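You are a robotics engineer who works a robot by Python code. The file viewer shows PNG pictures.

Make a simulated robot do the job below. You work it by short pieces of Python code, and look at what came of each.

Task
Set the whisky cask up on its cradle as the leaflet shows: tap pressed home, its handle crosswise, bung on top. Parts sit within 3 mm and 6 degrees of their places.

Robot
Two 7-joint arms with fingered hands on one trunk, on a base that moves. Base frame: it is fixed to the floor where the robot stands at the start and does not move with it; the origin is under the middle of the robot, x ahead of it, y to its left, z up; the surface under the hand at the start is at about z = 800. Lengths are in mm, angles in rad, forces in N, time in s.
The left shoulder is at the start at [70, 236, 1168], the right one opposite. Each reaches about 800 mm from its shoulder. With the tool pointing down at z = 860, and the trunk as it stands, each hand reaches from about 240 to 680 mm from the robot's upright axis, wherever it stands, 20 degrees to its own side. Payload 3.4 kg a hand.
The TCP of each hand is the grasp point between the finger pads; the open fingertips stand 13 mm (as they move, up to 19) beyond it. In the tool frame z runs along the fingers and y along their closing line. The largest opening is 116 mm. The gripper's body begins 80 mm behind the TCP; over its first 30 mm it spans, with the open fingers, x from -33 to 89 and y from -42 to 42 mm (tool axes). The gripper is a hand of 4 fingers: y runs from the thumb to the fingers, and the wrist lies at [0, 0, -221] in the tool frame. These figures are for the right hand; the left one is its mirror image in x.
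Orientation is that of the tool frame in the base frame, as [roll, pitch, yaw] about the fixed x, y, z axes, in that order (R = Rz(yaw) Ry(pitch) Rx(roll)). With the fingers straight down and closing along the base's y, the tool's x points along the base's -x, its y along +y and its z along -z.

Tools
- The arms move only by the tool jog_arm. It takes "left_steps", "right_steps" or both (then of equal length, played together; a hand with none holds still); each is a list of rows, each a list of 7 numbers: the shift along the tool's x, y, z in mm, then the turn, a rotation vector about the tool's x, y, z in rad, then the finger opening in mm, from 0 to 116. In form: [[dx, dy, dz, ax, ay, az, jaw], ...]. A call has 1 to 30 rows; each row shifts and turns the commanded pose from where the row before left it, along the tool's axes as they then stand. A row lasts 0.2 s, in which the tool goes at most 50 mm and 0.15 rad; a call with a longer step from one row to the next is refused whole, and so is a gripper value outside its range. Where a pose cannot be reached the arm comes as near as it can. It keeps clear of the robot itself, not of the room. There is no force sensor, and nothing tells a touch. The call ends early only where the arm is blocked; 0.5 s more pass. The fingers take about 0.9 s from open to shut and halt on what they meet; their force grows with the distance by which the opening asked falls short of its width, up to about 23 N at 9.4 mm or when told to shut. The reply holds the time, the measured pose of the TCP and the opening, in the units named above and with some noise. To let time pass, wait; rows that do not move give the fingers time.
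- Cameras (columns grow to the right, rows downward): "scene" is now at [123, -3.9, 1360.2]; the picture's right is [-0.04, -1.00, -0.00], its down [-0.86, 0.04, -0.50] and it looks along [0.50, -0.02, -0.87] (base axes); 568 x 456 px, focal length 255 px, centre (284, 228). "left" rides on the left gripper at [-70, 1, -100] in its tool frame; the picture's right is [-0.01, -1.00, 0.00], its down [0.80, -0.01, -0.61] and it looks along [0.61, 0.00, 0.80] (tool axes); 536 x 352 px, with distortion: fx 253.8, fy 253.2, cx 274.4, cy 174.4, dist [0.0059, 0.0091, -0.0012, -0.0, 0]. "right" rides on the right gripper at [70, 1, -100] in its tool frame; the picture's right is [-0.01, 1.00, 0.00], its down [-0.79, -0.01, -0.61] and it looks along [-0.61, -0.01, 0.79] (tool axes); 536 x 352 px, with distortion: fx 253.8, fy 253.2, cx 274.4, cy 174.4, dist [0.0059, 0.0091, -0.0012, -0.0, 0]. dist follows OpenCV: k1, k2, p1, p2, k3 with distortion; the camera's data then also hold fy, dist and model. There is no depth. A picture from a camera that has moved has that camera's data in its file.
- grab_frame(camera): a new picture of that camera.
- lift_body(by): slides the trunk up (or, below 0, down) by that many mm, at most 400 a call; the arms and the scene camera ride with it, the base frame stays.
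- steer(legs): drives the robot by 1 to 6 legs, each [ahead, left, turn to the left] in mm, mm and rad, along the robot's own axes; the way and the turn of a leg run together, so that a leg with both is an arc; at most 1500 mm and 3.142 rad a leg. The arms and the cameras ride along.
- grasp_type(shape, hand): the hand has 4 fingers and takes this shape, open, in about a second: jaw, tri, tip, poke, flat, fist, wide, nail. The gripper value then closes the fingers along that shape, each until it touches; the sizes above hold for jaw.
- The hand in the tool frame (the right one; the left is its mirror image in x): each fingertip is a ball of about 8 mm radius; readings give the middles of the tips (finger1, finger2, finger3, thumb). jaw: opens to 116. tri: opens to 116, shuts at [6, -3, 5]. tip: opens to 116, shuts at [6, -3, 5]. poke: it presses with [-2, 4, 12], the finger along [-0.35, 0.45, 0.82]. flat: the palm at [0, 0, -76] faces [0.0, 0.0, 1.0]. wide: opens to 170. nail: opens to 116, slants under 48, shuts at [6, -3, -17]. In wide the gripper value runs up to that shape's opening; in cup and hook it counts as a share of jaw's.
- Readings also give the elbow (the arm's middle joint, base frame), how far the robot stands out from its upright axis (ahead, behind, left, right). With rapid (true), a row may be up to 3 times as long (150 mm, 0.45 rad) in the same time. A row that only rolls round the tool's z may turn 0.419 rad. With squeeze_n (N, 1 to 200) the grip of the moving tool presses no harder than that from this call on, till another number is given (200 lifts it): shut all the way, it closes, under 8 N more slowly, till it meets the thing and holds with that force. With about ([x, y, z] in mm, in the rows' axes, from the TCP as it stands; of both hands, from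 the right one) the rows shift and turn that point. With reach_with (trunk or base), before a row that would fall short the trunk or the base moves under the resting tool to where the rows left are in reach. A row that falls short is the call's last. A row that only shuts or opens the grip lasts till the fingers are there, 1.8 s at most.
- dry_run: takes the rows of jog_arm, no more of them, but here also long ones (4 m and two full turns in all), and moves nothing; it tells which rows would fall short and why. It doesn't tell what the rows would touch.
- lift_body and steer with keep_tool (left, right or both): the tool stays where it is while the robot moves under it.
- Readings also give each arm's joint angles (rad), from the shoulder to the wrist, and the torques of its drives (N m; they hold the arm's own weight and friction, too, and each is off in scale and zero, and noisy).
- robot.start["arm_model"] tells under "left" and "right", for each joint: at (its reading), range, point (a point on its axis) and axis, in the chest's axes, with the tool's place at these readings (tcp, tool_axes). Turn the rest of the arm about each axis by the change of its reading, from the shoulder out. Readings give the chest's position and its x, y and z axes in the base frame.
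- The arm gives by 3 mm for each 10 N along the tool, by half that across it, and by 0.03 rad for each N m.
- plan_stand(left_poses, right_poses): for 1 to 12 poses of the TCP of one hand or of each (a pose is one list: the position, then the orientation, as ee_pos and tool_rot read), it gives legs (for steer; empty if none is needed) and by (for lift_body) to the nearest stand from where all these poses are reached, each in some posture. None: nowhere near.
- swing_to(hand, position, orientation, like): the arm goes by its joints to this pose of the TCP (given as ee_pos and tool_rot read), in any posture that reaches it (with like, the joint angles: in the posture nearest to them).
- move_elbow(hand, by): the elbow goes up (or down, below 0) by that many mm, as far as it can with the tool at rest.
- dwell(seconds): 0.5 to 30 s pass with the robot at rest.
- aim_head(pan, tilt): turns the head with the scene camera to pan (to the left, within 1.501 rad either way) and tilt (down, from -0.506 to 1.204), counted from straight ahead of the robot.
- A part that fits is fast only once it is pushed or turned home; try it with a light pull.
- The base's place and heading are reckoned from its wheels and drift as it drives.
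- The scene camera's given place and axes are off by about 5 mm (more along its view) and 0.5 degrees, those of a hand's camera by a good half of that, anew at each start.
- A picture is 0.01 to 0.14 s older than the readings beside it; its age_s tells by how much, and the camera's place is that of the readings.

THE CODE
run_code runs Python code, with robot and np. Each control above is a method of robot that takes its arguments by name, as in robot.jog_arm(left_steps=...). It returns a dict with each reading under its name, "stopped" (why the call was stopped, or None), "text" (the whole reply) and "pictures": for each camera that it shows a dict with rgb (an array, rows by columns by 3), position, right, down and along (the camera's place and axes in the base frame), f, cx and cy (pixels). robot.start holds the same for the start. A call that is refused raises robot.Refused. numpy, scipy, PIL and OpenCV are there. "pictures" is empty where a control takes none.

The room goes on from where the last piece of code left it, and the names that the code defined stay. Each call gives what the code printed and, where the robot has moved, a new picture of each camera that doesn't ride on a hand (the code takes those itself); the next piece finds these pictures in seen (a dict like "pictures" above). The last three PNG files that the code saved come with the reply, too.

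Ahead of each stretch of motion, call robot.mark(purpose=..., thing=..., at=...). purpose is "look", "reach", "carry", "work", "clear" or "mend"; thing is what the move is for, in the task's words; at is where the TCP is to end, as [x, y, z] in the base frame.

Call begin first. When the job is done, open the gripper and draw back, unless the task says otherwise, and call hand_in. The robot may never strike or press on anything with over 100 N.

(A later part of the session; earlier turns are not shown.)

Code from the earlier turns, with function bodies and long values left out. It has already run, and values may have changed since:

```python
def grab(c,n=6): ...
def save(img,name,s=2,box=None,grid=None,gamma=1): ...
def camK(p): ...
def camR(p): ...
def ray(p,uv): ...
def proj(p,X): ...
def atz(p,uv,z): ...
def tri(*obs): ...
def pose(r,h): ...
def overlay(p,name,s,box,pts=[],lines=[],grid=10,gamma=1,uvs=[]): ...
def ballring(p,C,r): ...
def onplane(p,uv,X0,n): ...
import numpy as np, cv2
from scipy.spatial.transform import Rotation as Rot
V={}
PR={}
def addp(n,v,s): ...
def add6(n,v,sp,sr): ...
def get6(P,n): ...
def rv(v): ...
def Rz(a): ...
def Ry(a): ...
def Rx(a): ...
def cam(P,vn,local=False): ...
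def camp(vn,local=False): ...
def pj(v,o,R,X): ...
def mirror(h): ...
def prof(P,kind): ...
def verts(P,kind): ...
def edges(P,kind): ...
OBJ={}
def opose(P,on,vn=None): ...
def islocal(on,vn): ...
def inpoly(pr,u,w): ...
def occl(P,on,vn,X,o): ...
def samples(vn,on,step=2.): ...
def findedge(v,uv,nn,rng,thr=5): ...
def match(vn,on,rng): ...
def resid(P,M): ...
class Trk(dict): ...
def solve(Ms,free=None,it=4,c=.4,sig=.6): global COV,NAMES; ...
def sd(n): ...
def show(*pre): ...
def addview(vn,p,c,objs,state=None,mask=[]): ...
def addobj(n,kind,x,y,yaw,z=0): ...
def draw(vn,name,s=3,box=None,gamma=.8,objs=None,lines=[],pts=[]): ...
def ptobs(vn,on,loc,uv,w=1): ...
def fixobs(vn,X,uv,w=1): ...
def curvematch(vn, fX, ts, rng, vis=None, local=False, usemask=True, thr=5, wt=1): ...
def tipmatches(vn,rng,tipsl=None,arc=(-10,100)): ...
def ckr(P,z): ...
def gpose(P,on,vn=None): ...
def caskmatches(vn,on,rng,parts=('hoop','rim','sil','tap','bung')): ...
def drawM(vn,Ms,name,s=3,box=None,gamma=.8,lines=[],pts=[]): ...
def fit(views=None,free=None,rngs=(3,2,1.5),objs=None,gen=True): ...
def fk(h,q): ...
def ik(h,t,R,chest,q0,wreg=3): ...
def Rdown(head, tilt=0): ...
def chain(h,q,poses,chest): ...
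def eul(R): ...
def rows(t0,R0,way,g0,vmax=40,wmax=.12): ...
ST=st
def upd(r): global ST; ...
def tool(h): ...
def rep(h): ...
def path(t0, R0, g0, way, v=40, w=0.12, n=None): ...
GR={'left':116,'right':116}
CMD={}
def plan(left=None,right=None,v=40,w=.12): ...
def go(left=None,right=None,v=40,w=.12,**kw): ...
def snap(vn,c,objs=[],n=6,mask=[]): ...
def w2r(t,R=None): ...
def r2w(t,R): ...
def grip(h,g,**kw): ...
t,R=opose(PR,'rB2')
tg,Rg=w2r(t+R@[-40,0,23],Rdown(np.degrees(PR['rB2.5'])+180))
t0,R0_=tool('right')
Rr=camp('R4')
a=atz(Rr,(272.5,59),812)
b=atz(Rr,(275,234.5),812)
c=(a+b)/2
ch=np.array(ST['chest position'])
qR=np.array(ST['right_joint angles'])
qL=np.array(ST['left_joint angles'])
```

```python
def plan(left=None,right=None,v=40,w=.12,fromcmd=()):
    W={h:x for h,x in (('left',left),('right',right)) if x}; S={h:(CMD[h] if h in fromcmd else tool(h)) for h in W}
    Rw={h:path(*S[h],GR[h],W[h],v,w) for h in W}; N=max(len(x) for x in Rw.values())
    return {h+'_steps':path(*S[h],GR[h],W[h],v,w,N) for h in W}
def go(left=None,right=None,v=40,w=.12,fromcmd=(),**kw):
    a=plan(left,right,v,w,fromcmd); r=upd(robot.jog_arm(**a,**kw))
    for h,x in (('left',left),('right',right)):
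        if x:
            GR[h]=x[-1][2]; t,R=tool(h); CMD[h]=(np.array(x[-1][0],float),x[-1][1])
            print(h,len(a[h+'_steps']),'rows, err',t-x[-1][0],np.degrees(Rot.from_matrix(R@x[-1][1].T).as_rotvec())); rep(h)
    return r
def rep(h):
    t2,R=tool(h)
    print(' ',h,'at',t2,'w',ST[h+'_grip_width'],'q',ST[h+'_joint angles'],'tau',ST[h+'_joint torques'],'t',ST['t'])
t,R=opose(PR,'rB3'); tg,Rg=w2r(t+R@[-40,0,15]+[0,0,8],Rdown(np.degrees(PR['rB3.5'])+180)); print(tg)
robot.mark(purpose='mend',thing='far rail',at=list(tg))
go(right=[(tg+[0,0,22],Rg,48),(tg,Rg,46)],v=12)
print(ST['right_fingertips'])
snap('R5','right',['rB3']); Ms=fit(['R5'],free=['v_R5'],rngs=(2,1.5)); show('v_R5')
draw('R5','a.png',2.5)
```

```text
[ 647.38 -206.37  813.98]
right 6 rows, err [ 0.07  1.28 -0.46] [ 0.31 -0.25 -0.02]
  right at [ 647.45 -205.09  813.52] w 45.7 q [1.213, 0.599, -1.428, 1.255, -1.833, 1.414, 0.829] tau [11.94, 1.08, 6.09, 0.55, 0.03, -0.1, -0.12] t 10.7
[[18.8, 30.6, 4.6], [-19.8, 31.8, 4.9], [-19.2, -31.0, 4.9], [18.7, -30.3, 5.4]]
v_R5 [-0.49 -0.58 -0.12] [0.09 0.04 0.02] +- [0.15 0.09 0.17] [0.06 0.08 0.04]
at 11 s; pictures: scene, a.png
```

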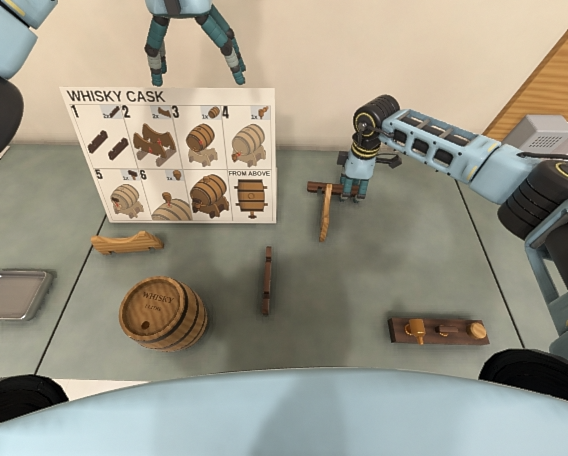

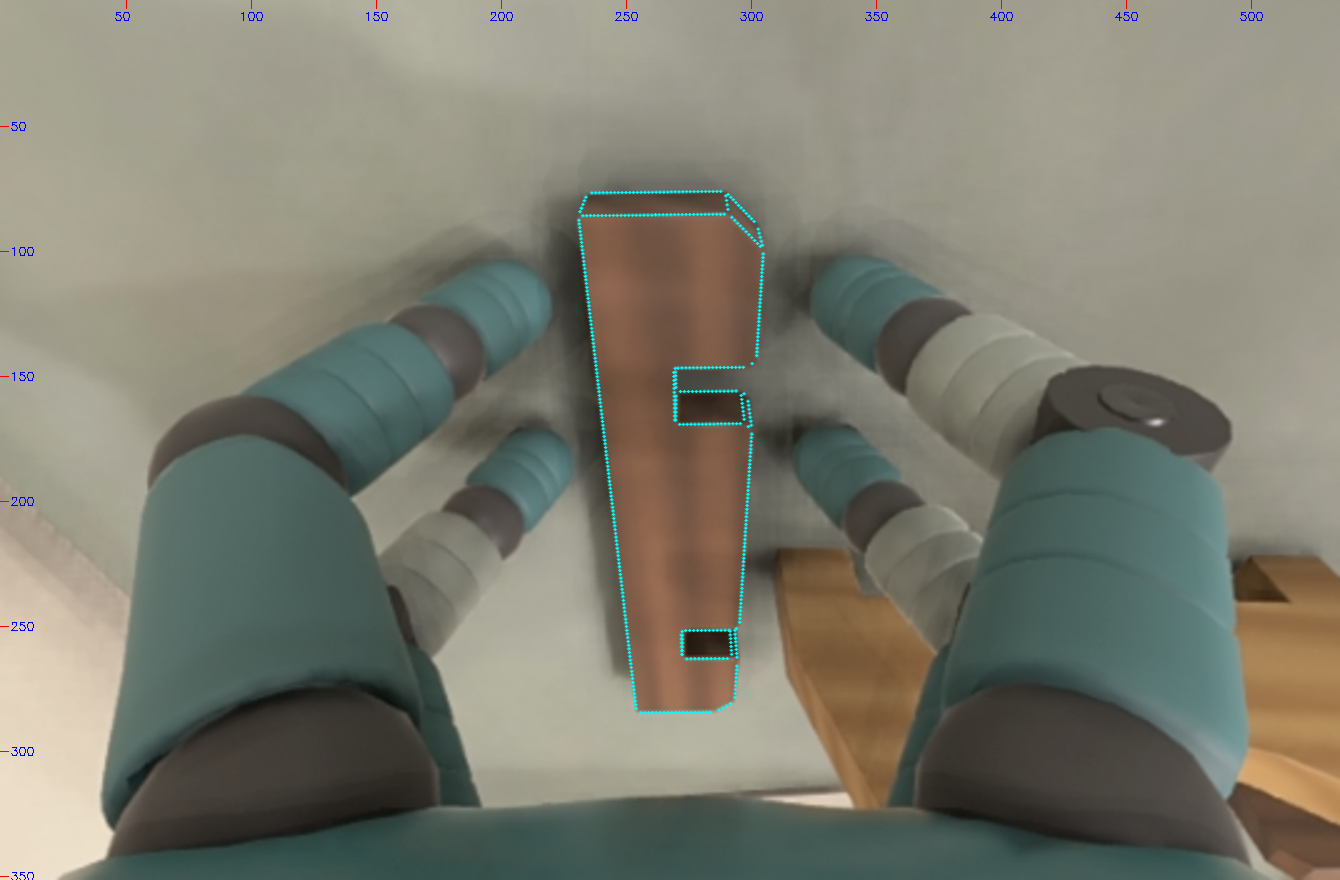

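```python
grip('right',0,squeeze_n=12)
def attach(new,old,h,vn,sp=2,sr=.05):
    kind=OBJ[old]['kind']; t,R=(opose if kind in('rail','saddle') else gpose)(PR,old,vn); tt,Rt=r2w(*tool(h))
    OBJ[new]=dict(kind=kind,hand=h,R0=Rt.T@R); add6(new,[*(Rt.T@(t-tt)),0,0,0],sp,sr)
snap('R6','right',[]); attach('rBh','rB3','right','R6'); V['R6']['objs']=['rBh']
Ms=fit(['R6'],free=['rBh'],rngs=(4,3,2,1.5)); show('rBh')
draw('R6','a.png',2.5)
```

```text
right at [ 647.72 -203.76  813.95] w 25.8 q [1.215, 0.595, -1.428, 1.253, -1.833, 1.415, 0.831] tau [12.22, 0.88, 6.15, 0.98, -0.05, -0.04, -0.08] t 12.1
[[18.9, 21.0, 4.8], [-19.0, 19.9, 4.8], [-18.9, -19.5, 5.2], [19.4, -20.4, 4.7]]
rBh [-37.97 -14.85   6.79] [0.72 0.76 0.54] +- [0.09 0.05 0.23] [0.47 0.1  0.05]
at 12 s; pictures: scene, a.png
```

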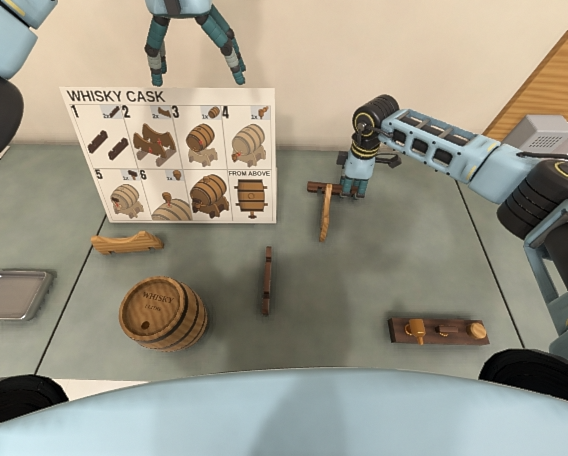

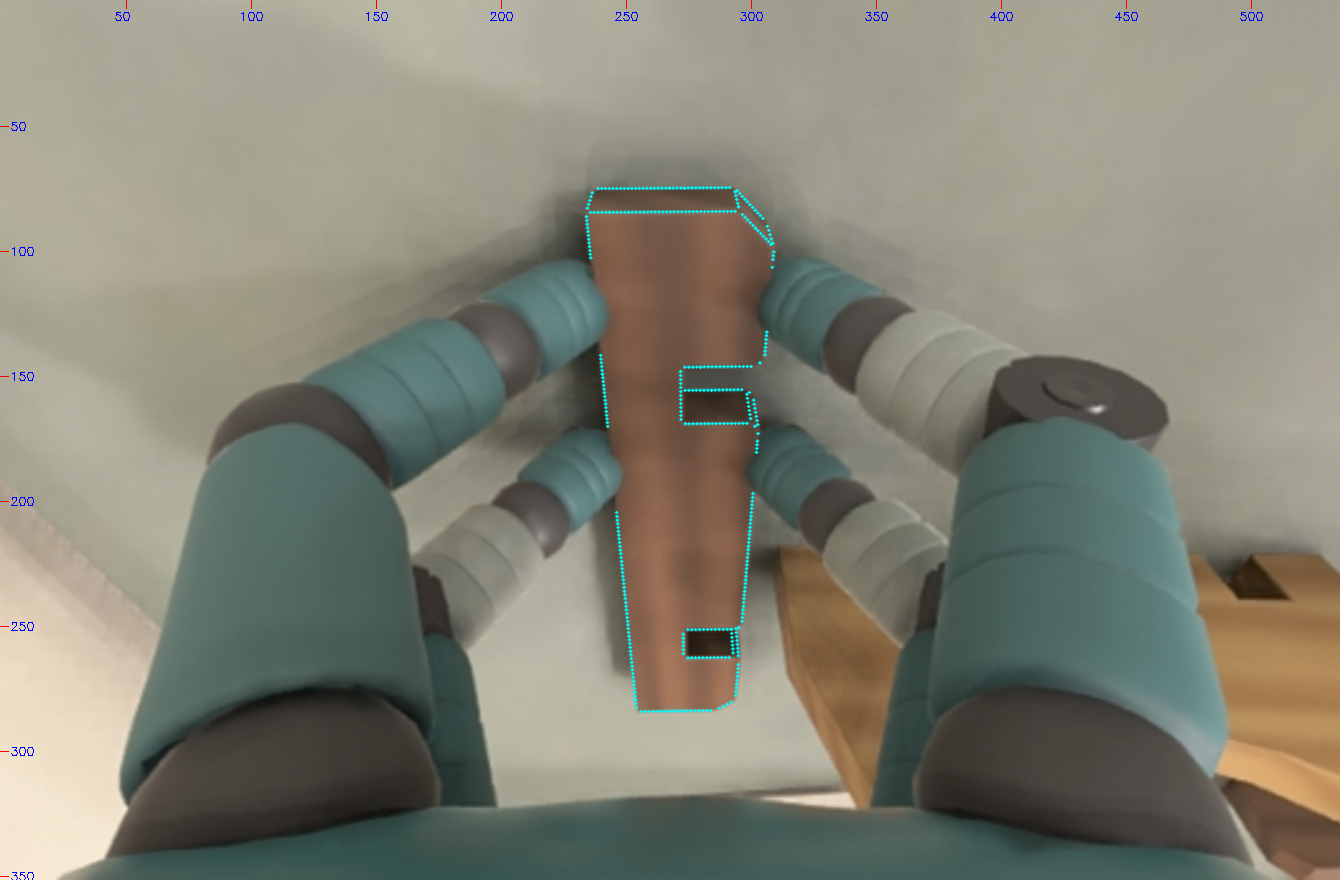

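```python
def inhand(on):
    q=get6(PR,on); return q[:3],rv(q[3:])@OBJ[on]['R0']
def slerp(Ra,Rb,a): return rv(a*Rot.from_matrix(Rb@Ra.T).as_rotvec())@Ra
t0,Ra=tool('right'); th,Rh=inhand('rBh')
Rho=Rz(np.radians(-4))@Rx(np.radians(55))@Rdown(180); tho=np.array([440,5,960.])
Rrail=Rho@Rh; trail=tho+Rho@th; print(Rrail)
Rl=np.c_[-Rrail[:,0],Rrail[:,1],-Rrail[:,2]]; tl=trail+Rrail@[40,0,23]; print(tl,np.linalg.det(Rl))
wayR=[((520,-150,945),slerp(Ra,Rho,.55),0),(tho,Rho,0)]
wayL=[(tl-55*Rl[:,2],Rl,42)]
robot.mark(purpose='mend',thing='far rail',at=list(tho))
go(right=[(t0+[2,0,25],Ra,0),(t0+[0,0,100],Ra,0)],v=20)
snap('R7','right',['rBh']); Ms=fit(['R7'],free=['rBh'],rngs=(3,2,1.5)); show('rBh')
print(robot.dry_run(**plan(wayL,wayR))['text'])
draw('R7','a.png',2.5)
```

```text
[[ 1.    0.04  0.05]
 [-0.06  0.81  0.58]
 [-0.02 -0.58  0.81]]
[518.73  10.33 961.92] 1.0000000000000013
right 7 rows, err [-0.78 -1.43 -0.37] [-0.14  0.03  0.02]
  right at [ 646.94 -205.2   913.58] w 25.7 q [1.361, 0.649, -1.356, 1.368, -1.752, 1.614, 0.869] tau [12.84, 0.67, 6.55, 0.25, 0.04, 0.01, -0.12] t 14.0
rBh [-38.03 -14.81   6.86] [1.15 0.9  0.51] +- [0.08 0.04 0.22] [0.48 0.09 0.04]
every row is in reach
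left fingertips at the last pose, as now bent (base frame): [[542.0, 94.0, 965.0], [504.0, 96.0, 965.0], [498.0, -12.0, 1042.0], [536.0, -14.0, 1041.0]]
right fingertips at the last pose, as now bent (base frame): [[421.0, 23.0, 975.0], [459.0, 20.0, 975.0], [457.0, -3.0, 942.0], [419.0, -1.0, 942.0]]
at 14 s; pictures: scene, a.png
```

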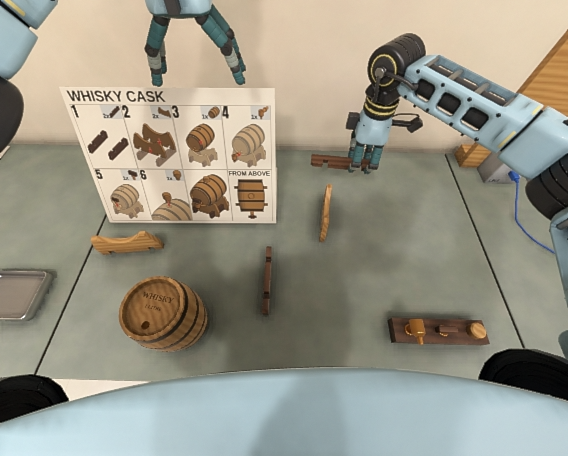

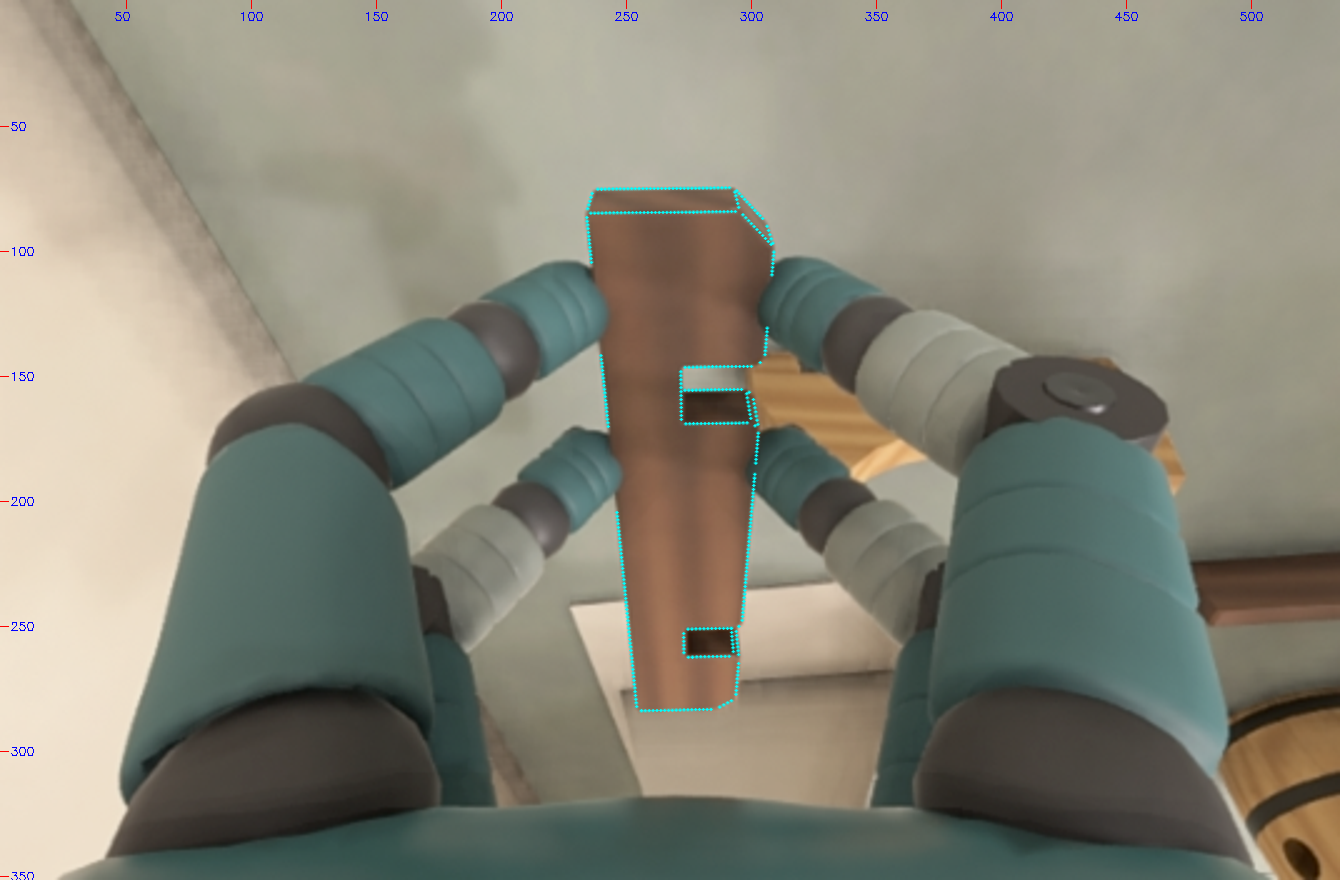

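```python
go(wayL,wayR)
snap('R8','right',['rBh']); snap('L8','left',['rBh']); snap('S8','scene',['sL'])
Ms=fit(['R8'],free=['rBh'],rngs=(3,2,1.5)); show('rBh')
draw('R8','a.png',2.5); draw('L8','b.png',2.5)
```

```text
left 16 rows, err [-0.44  0.45  0.46] [ 0.07 -0.14  0.03]
  left at [ 521.04   42.67 1007.09] w 41.3 q [1.367, 0.831, -1.274, 1.936, -1.312, 1.236, -0.574] tau [12.37, 0.96, 5.82, 0.82, 0.23, -0.53, 0.04] t 18.7
right 16 rows, err [-1.18  0.02  1.39] [-0.22 -0.2   0.07]
  right at [438.82   5.02 961.39] w 26.4 q [1.0, 1.026, -1.281, 2.334, -1.609, 0.696, 2.754] tau [6.69, 1.83, 5.81, 1.26, 0.14, -0.88, -0.09] t 18.7
rBh [-38.31 -14.97   7.11] [1.24 1.08 0.52] +- [0.09 0.04 0.22] [0.47 0.1  0.04]
at 19 s; pictures: scene, a.png, b.png
```

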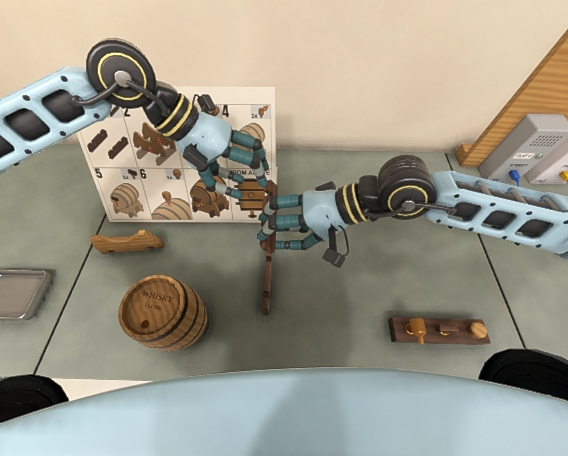

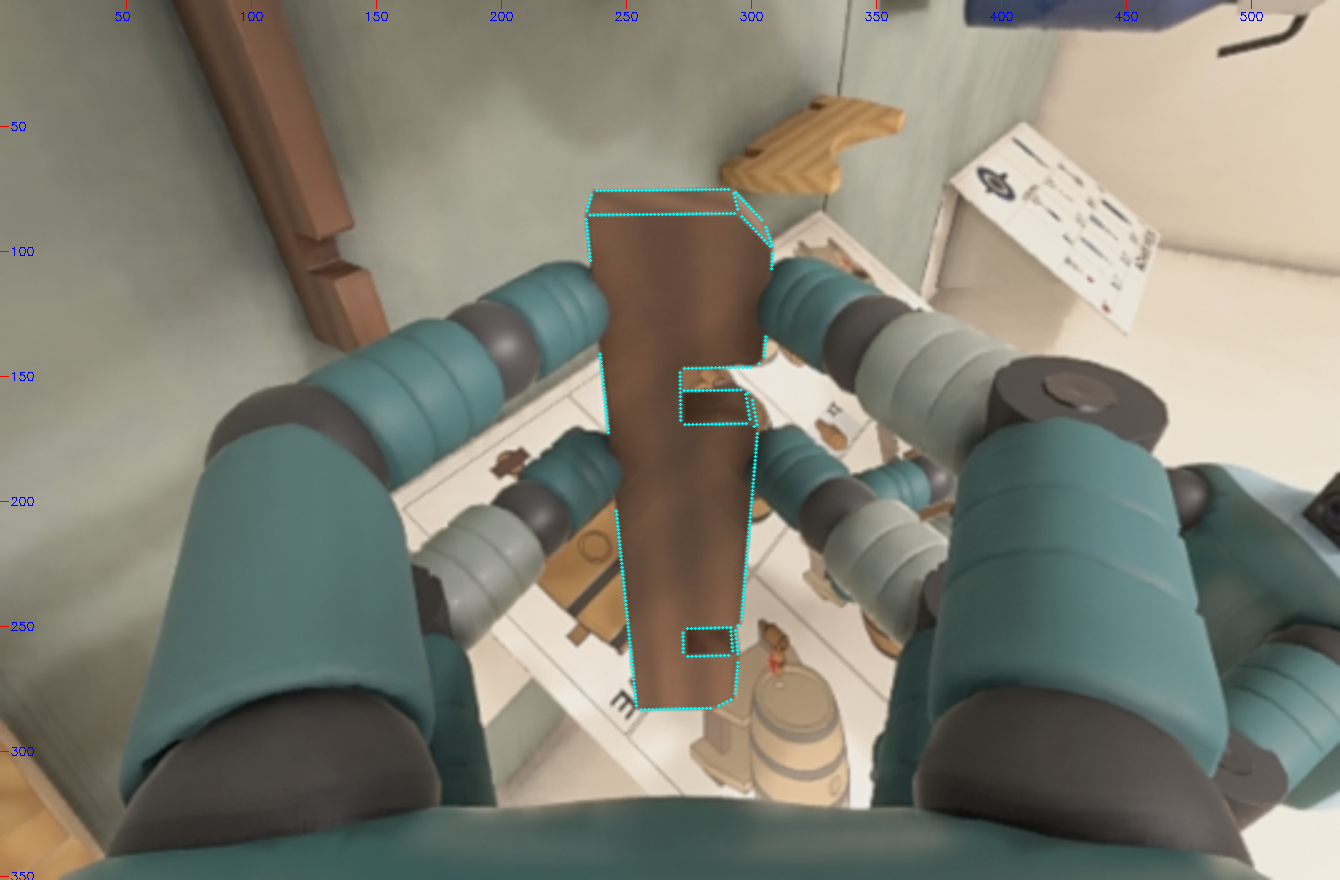

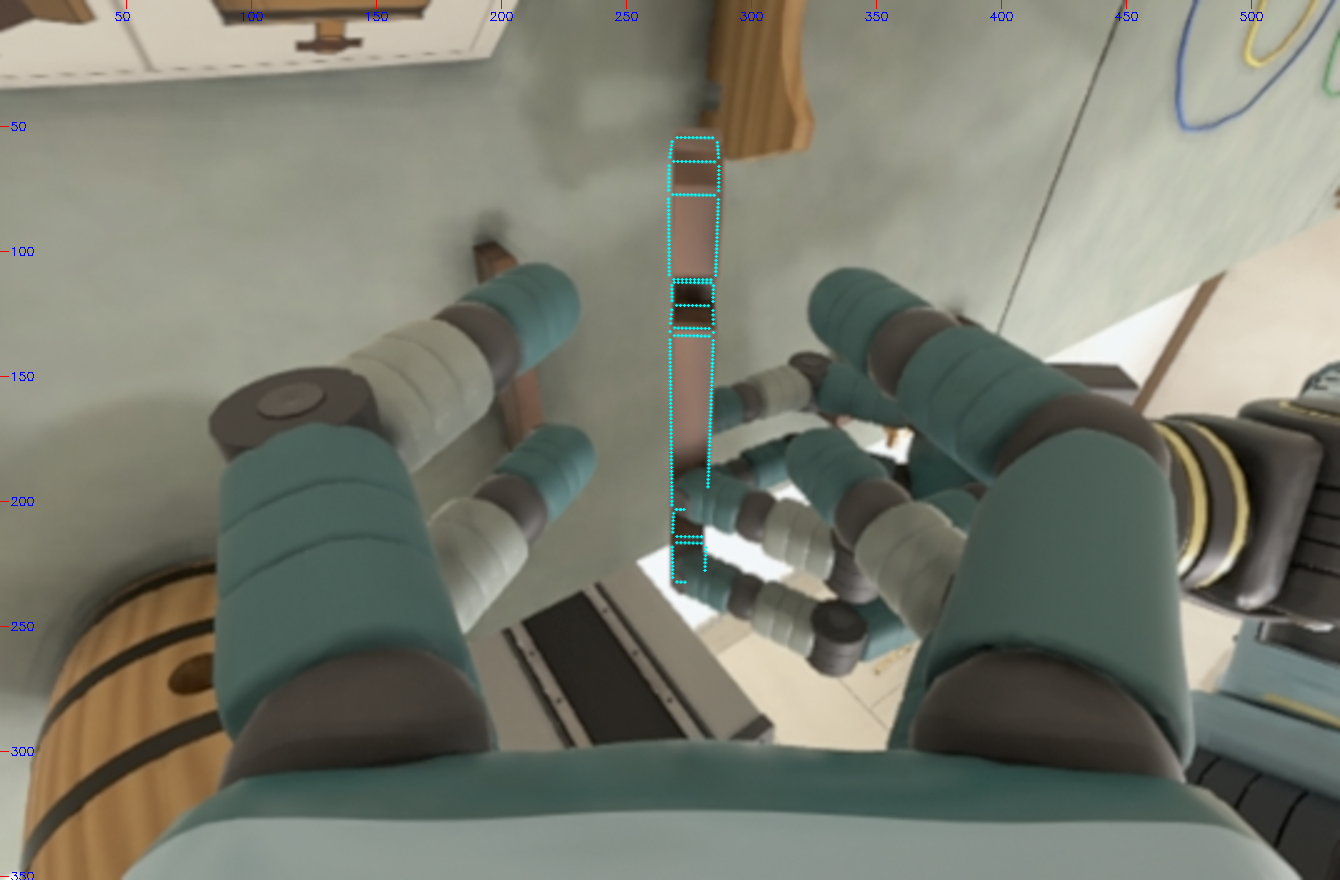

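```python
src3=r'''
def heldpose(P,on,vn):
    q=get6(P,on); ob=OBJ[on]; t,R=V[vn]['tool'][ob['hand']]; t,R=t+R@q[:3],R@rv(q[3:])@ob['R0']
    if ob['hand']!=V[vn]['cam']:
        s=get6(P,'stand%d'%V[vn]['stand']); c0=np.array([400,0,800.]); Rs=rv(s[3:]); t,R=Rs@(t-c0)+c0+s[:3],Rs@R
    return t,R
def opose(P,on,vn=None):
    if OBJ[on].get('hand'): return heldpose(P,on,vn)
    q=get6(P,on); return q[:3]+[0,0,P['zt']],Rz(q[5])@rv([q[3],q[4],0])
def gpose(P,on,vn=None):
    ob=OBJ[on]
    if ob.get('hand'): return heldpose(P,on,vn)
    q=get6(P,on)
    if ob.get('stands'): return np.array([q[0],q[1],P['zt']+P['c_h']]),Rz(q[5])
    return q[:3],rv(q[3:])@ob['R0']
'''
exec(src3)
V['L8']['mask'][183:]=True
V['R8']['objs']=['rBh','rA','sL']; V['R8']['mask'][115:145,130:170]=True
V['R6']['objs']=[];V['R7']['objs']=[];V['R3']['objs']=[];V['S3']['objs']=['rA','sL','sR']
V['S4']['objs']=['rA','sL','sR','rB3']
Ms=fit(rngs=(2.5,1.5,1.2))
show('cam_scene','cam_left','cam_right','stand1','rA','rBh','sL','sR','ck','zt','r_','s_','v_R8','v_L8')
t,R=tool('right'); th,Rh=inhand('rBh'); Rrail=R@Rh; trail=t+R@th
Rl=np.c_[-Rrail[:,0],Rrail[:,1],-Rrail[:,2]]; tl=trail+Rrail@[40,0,23]; print(tl)
draw('L8','b.png',5,(220,40,340,240)); draw('R8','a.png',3,(50,0,400,200))
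robot.mark(purpose='mend',thing='far rail',at=list(tl))
go(left=[(tl,Rl,28)],v=15)
snap('L9','left',['rBh']); V['L9']['mask'][225:]=True
Ms=fit(['L9'],free=['v_L9'],rngs=(3,2,1.5)); show('v_L9'); draw('L9','c.png',2.5)
```

```text
cam_scene [0.46 0.09 5.18] [ 0.19  0.46 -0.08] +- [0.71 0.85 0.65] [0.08 0.07 0.07]
cam_left [-0.79  0.55 -3.28] [-0.27  0.12 -0.26] +- [0.27 0.27 0.37] [0.08 0.08 0.07]
cam_right [0.38 0.36 1.68] [-0.1   0.13  0.17] +- [0.21 0.23 0.29] [0.06 0.07 0.06]
stand1 [ 1.71 -0.05  0.18] [0.02 0.01 0.01] +- [0.39 0.43 0.24] [0.03 0.03 0.06]
rA [405.39  20.55   0.  ] [ 0.    0.   -3.97] +- [0.43 0.43 0.  ] [0.   0.   0.11]
rBh [-38.62 -15.     8.11] [0.62 0.41 0.42] +- [0.19 0.12 0.33] [0.36 0.1  0.08]
sL [497.01 340.26   0.  ] [ 0.    0.   94.28] +- [0.61 0.66 0.  ] [0.   0.   0.11]
sR [ 567.26 -127.04    0.  ] [  0.     0.   -11.89] +- [0.41 0.42 0.  ] [0.   0.   0.11]
ck [322.09 196.51   0.  ] [  0.     0.   -14.47] +- [0.56 0.49 0.  ] [0.   0.   0.24]
zt=799.48(0.42)
r_L=149.77(0.23) r_H=29.73(0.07) r_c=5.82(0.08) r_s=40.03(0.08) r_n=12.69(0.08) r_d=14.76(0.07) r_k=1.45(0.06) r_T=11.63(0.05)
s_W=139.75(0.39) s_h1=28.70(0.77) s_Wh=112.15(0.39) s_H=69.32(0.23) s_a=44.52(0.18) s_lo=47.60(0.25) s_s=45.04(0.26) s_n=12.93(0.51) s_d=14.89(0.46) s_k=1.28(0.44) s_T=11.70(0.10)
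v_R8 [0.   0.2  0.16] [ 0.1 -0.  -0. ] +- [0.27 0.26 0.27] [0.06 0.07 0.07]
v_L8 [-0.08  0.13 -0.31] [ 0.06 -0.03 -0.03] +- [0.26 0.27 0.26] [0.08 0.07 0.07]
[518.2   11.22 962.92]
left 5 rows, err [-0.43  0.73 -0.13] [-0.11  0.14 -0.23]
  left at [517.78  11.95 962.8 ] w 26.7 q [1.299, 0.752, -1.337, 1.922, -1.421, 1.14, -0.553] tau [11.38, 0.09, 6.26, 0.9, 0.2, -0.55, -0.03] t 20.4
v_L9 [-0.65 -0.24  0.26] [-0.05  0.06 -0.07] +- [0.18 0.16 0.17] [0.07 0.07 0.06]
at 20 s; pictures: scene, b.png, a.png, c.png
```

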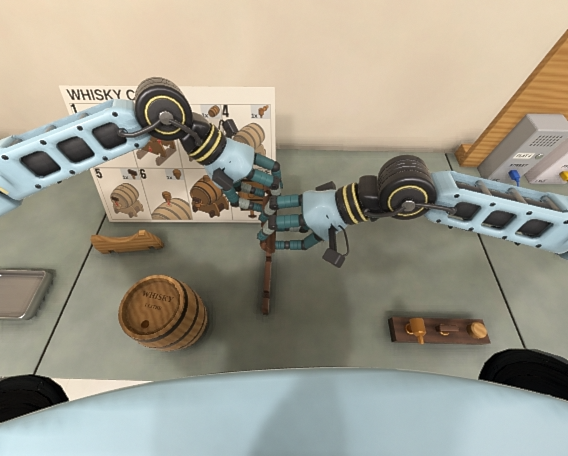

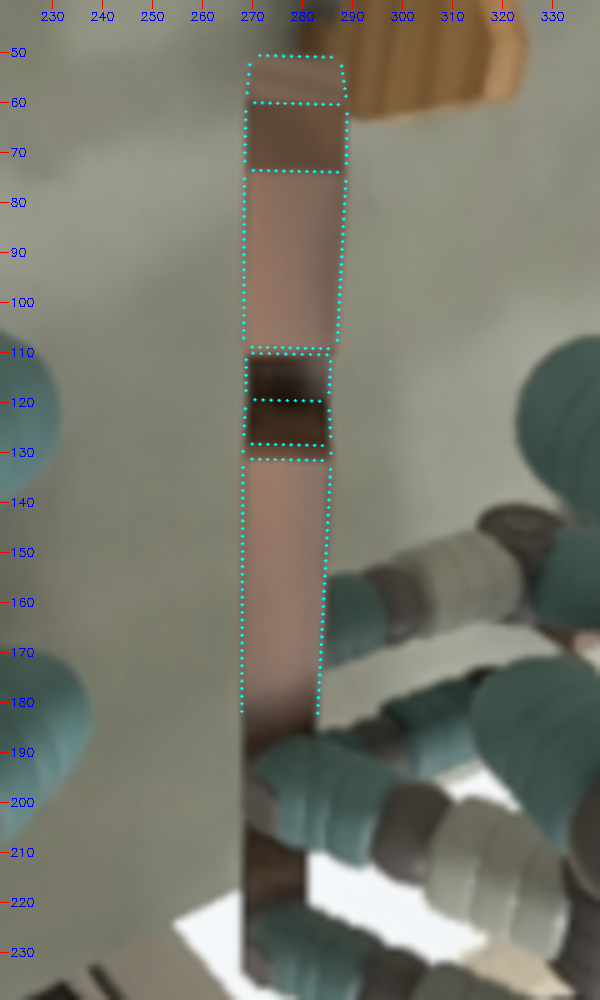

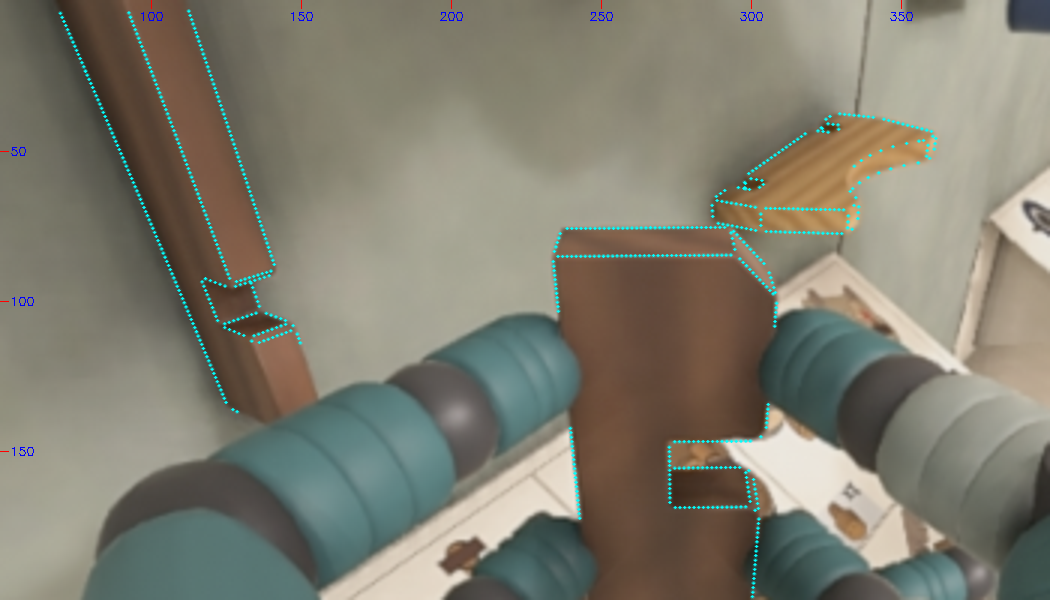

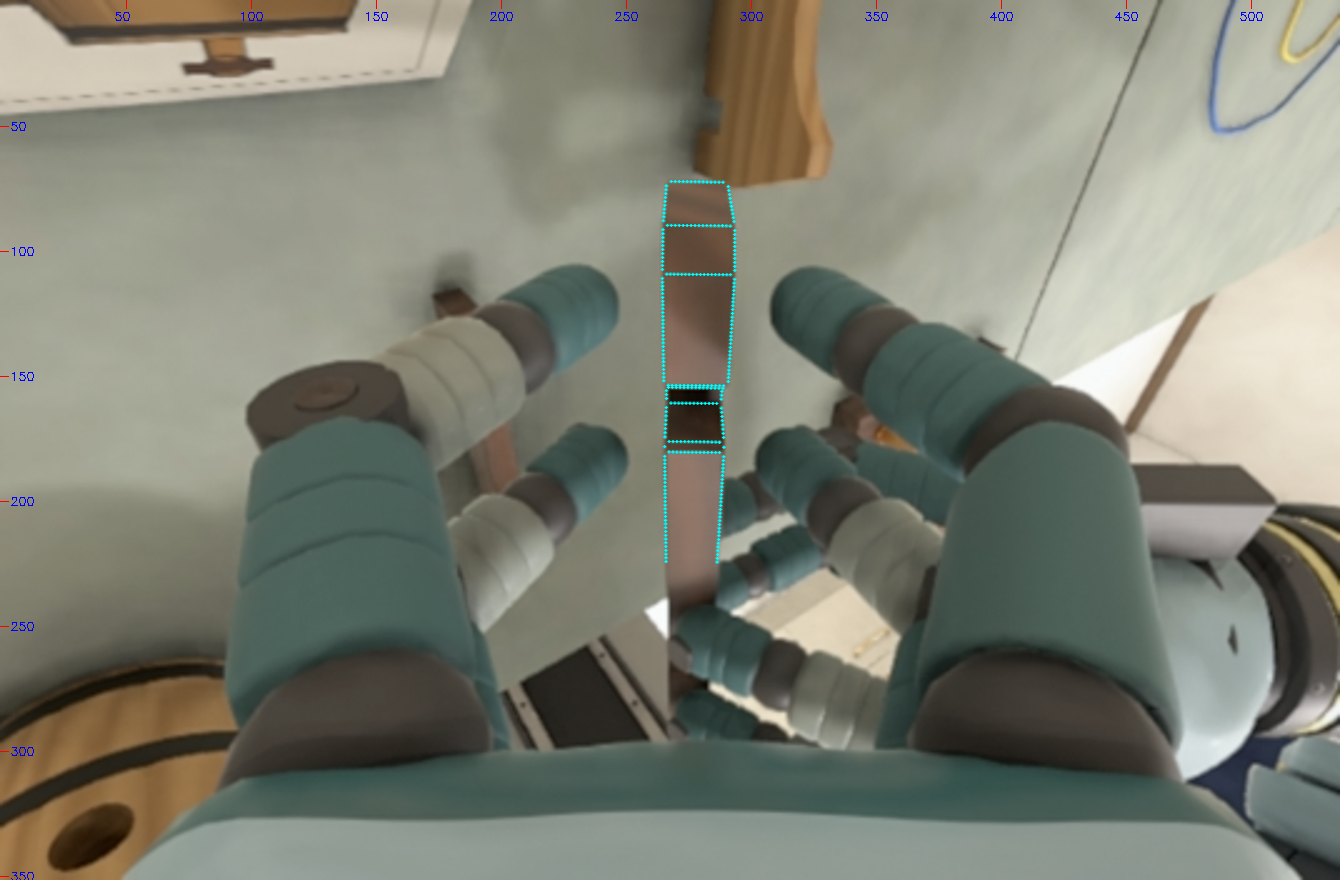

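```python
grip('left',0,squeeze_n=14)
assert 4<ST['left_grip_width']<14
robot.mark(purpose='clear',thing='far rail',at=[450,-230,950])
grip('right',52)
snap('L10','left',[]); V['L10']['mask'][225:]=True; V['L10']['objs']=[]
attach('rBl','rBh','left','L9'); V['L10']['objs']=['rBl']
Ms=fit(['L10'],free=['rBl'],rngs=(4,3,2,1.5)); show('rBl'); print(inhand('rBl')[1]); draw('L10','c.png',2.5)
```

```text
left at [518.03  11.77 962.63] w 7.6 q [1.299, 0.752, -1.339, 1.922, -1.422, 1.138, -0.555] tau [11.91, 0.83, 5.77, 1.42, 0.12, -0.41, -0.01] t 21.9
[[-19.2, 12.4, 4.3], [19.5, 12.5, 4.5], [18.3, -11.0, 3.9], [-18.7, -9.1, 4.1]]
  right at [438.95   4.61 960.92] w 51.9 q [1.0, 1.028, -1.281, 2.334, -1.609, 0.695, 2.752] tau [7.06, 1.93, 5.75, 1.52, 0.12, -0.75, -0.03] t 23.0
[[18.6, 34.2, 5.4], [-19.1, 34.7, 5.1], [-18.9, -33.5, 5.6], [18.5, -34.0, 4.2]]
rBl [38.63  0.19 22.7 ] [-0.45 -0.06 -1.18] +- [0.15 0.17 0.32] [0.28 0.26 0.09]
[[-1.    0.02  0.  ]
 [ 0.02  1.   -0.01]
 [-0.   -0.01 -1.  ]]
at 23 s; pictures: scene, c.png
```

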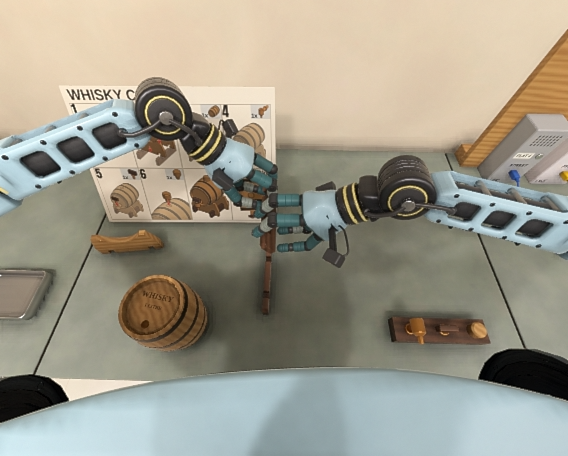

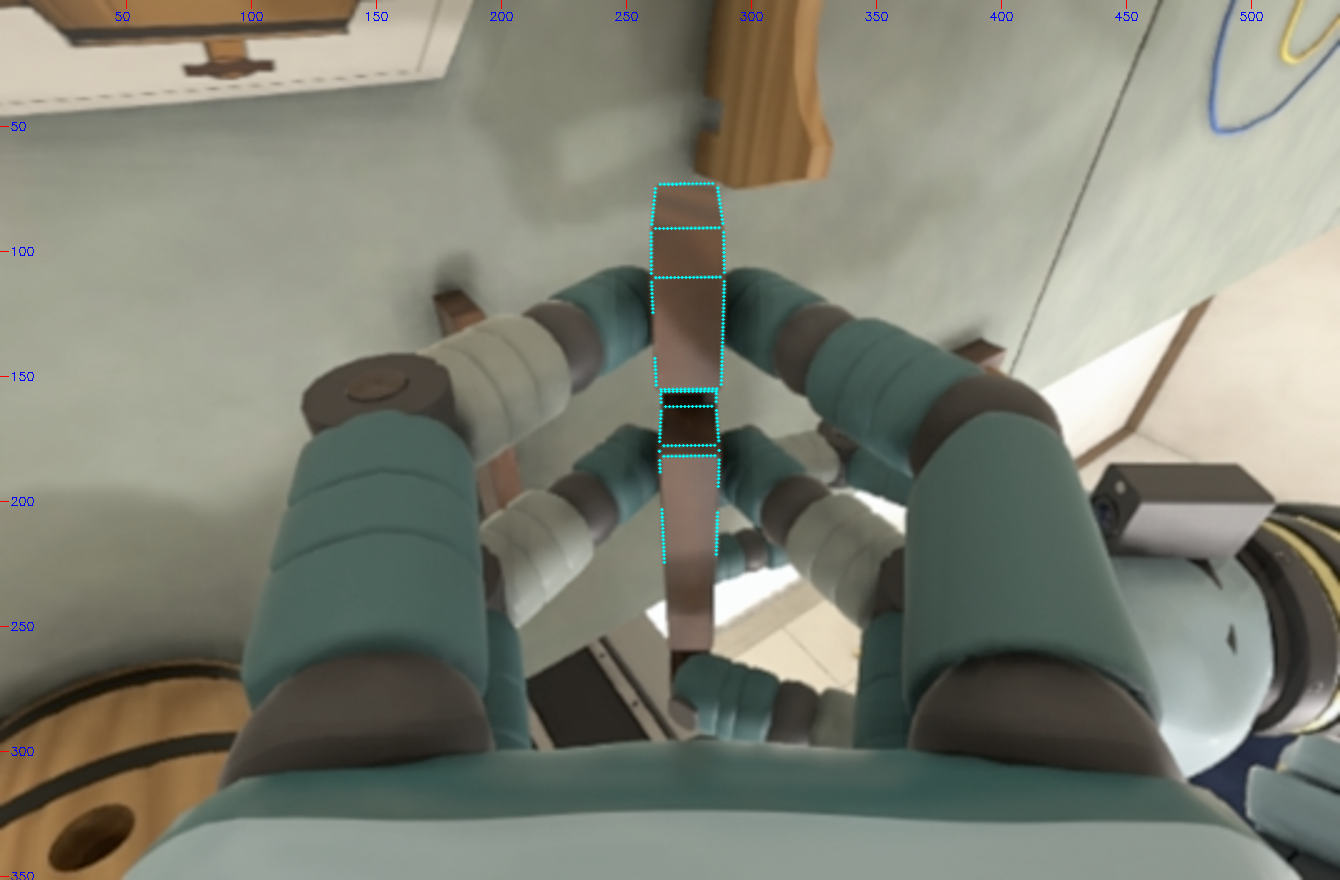

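```python
t0,Ra=tool('right')
robot.mark(purpose='clear',thing='far rail',at=list(t0-55*Ra[:,2]))
go(right=[(t0-55*Ra[:,2],Ra,52)],v=22)
def toolfor(on,t,R):
    th,Rh=inhand(on); Rt=R@Rh.T; return w2r(t-Rt@th,Rt)
tA,RA=opose(PR,'rA'); tB=tA+RA@[0,-90,0]
tg,Rg=toolfor('rBl',tB,RA); print(tg)
robot.mark(purpose='carry',thing='second rail',at=list(tg))
Rw=Rz(np.radians(-8))@Rx(np.radians(20))@Rdown(180)
t1,R1=tool('right'); tl0,Rl0=tool('left')
go(left=[(tl0*.55+tg*.45+[0,15,45],slerp(Rl0,Rg,.45),0),(tg+[0,0,35],Rg,0)],right=[((450,-250,965),Rw,46)],v=35)
snap('L11','left',['rBl','rA']); snap('R11','right',[]); snap('S11','scene',['sL'])
draw('L11','a.png',2.5); draw('R11','b.png',2.5,objs=['rA','rBl','sR'])
```

```text
right 3 rows, err [ 0.4   2.63 -0.7 ] [ 0.02 -0.06 -0.01]
  right at [436.13 -37.59 991.93] w 51.8 q [1.012, 1.211, -1.176, 2.395, -1.36, 0.738, 2.592] tau [6.55, 2.94, 5.9, 0.84, 0.23, -0.6, -0.08] t 24.2
[436.01 -72.69 821.86]
left 8 rows, err [ 0.47  1.25 -0.51] [0.03 0.11 0.27]
  left at [436.48 -71.44 856.35] w 7.1 q [1.4, 0.094, -1.696, 1.719, -1.759, 1.449, -0.01] tau [12.45, -0.53, 5.94, 0.99, 0.03, -0.02, 0.01] t 27.2
right 8 rows, err [-1.32 -0.58 -1.21] [ 0.26  0.47 -0.01]
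  right at [ 448.68 -250.58  963.79] w 46.5 q [1.087, 1.552, -1.066, 2.292, -1.332, 1.326, 2.426] tau [5.64, 3.06, 6.05, 0.03, 0.13, -0.23, -0.02] t 27.2
at 27 s; pictures: scene, a.png, b.png
```

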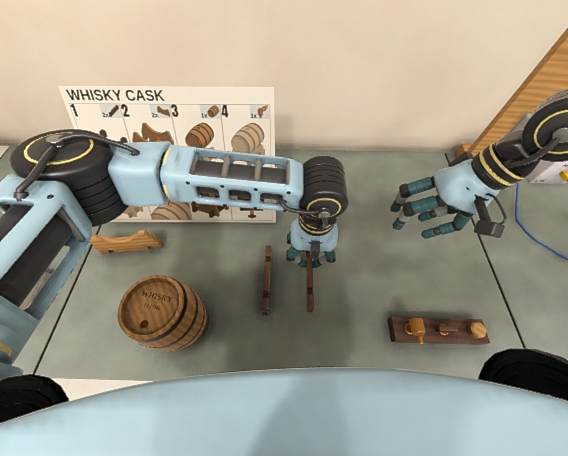

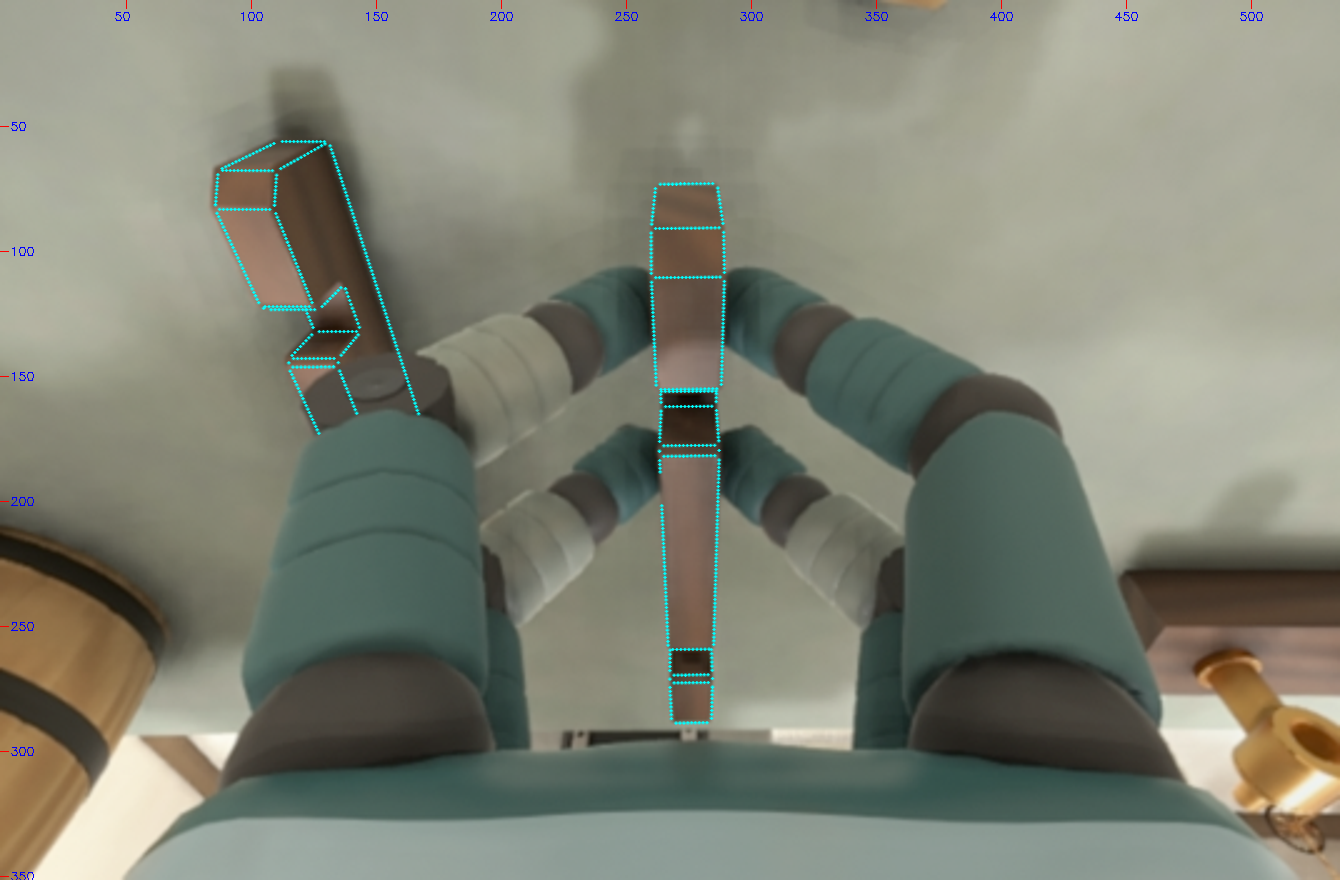

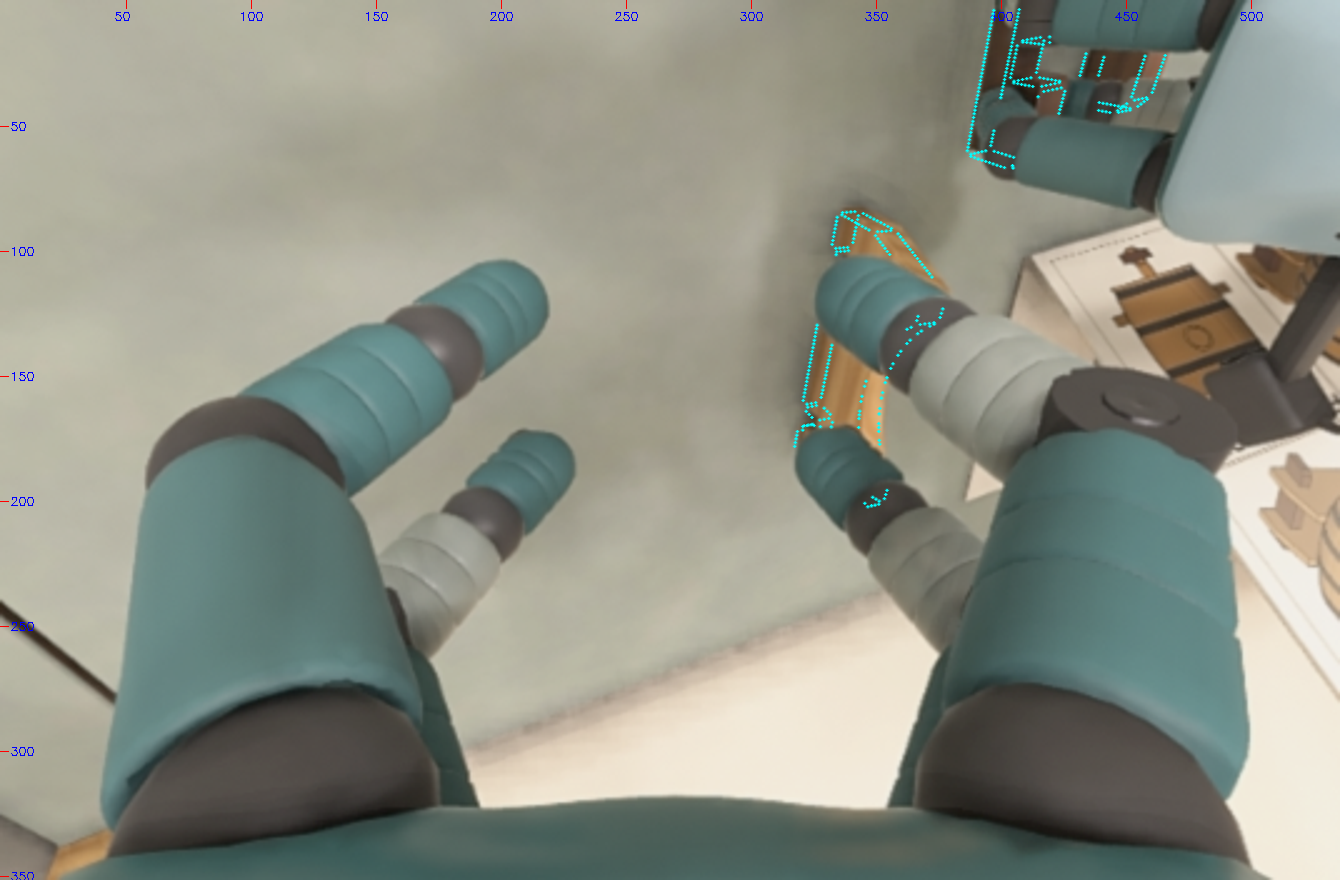

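```python
def maskpoly(vn,poly):
    m=V[vn]['mask'].astype(np.uint8); cv2.fillPoly(m,[np.array(poly,np.int32)],1); V[vn]['mask']=m>0
LK=[(116,155),(135,140),(165,137),(180,127),(215,122),(262,130),(262,352),(90,352)]
maskpoly('L11',LK); V['L10']['objs']=[]
V['S11']['objs']=['sL','rA','rBl']; maskpoly('S11',[(280,200),(340,200),(340,268),(280,268)])
Ms=fit(rngs=(2,1.2))
show('cam_left','stand1','rA','rBl','zt','v_L11')
def rel(on,vn,ref='rA'):
    t,R=opose(PR,on,vn)
    if OBJ[on].get('hand')==V[vn]['cam']:
        # through this view's own camera fit
        o,Rc=cam(PR,vn,True); o2,Rc2=cam(PR,vn); Q=Rc2@Rc.T; t=Q@(t-o)+o2; R=Q@R
    tA,RA=opose(PR,ref); return RA.T@(t-tA),np.degrees(Rot.from_matrix(RA.T@R).as_rotvec())
print(rel('rBl','L11'))
tA,RA=opose(PR,'rA'); tB=tA+RA@[0,-90,0]; tg,Rg=toolfor('rBl',tB,RA); print(tg)
go(left=[(tg+[0,0,3.5],Rg,0)],v=11)
snap('L12','left',['rBl','rA']); maskpoly('L12',LK); snap('S12','scene',['sL','rA','rBl']); maskpoly('S12',[(280,200),(340,200),(340,275),(280,275)])
Ms=fit(['L12','S12'],free=['v_L12','v_S12'],rngs=(2,1.2)); show('v_L12'); print(rel('rBl','L12'),rel('rBl','S12'))
draw('L12','a.png',3.5,(0,40,350,310)); draw('S12','b.png',9,(245,235,345,325))
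```

```text
cam_left [-0.68  0.79 -2.96] [-0.19  0.1  -0.26] +- [0.24 0.24 0.31] [0.07 0.07 0.07]
stand1 [ 1.58 -0.35  0.21] [0.01 0.02 0.01] +- [0.38 0.42 0.24] [0.03 0.03 0.06]
rA [405.54  20.69   0.  ] [ 0.    0.   -3.98] +- [0.41 0.42 0.  ] [0.  0.  0.1]
rBl [38.9   0.06 23.07] [-0.41 -0.18 -1.14] +- [0.24 0.2  0.28] [0.3  0.13 0.08]
zt=799.21(0.37)
v_L11 [-0.06 -0.1   0.02] [-0.06  0.02 -0.  ] +- [0.25 0.24 0.25] [0.07 0.07 0.08]
(array([ -0.22, -89.7 ,  34.55]), array([-0.09,  0.01,  0.24]))
[436.59 -72.15 821.84]
left 4 rows, err [ 0.54  1.52 -0.66] [ 0.17  0.17 -0.3 ]
  left at [437.13 -70.62 824.67] w 7.4 q [1.353, 0.079, -1.747, 1.67, -1.805, 1.398, -0.035] tau [11.17, -1.27, 5.59, 0.9, -0.06, -0.13, -0.01] t 28.5
v_L12 [-0.04 -0.72  0.08] [-0.14 -0.01  0.09] +- [0.17 0.18 0.18] [0.07 0.06 0.06]
(array([  0.43, -89.37,   3.  ]), array([ 0.02,  0.16, -0.21])) (array([  0.36, -88.17,   2.96]), array([ 0.15,  0.18, -0.3 ]))
at 29 s; pictures: scene, a.png, b.png
```

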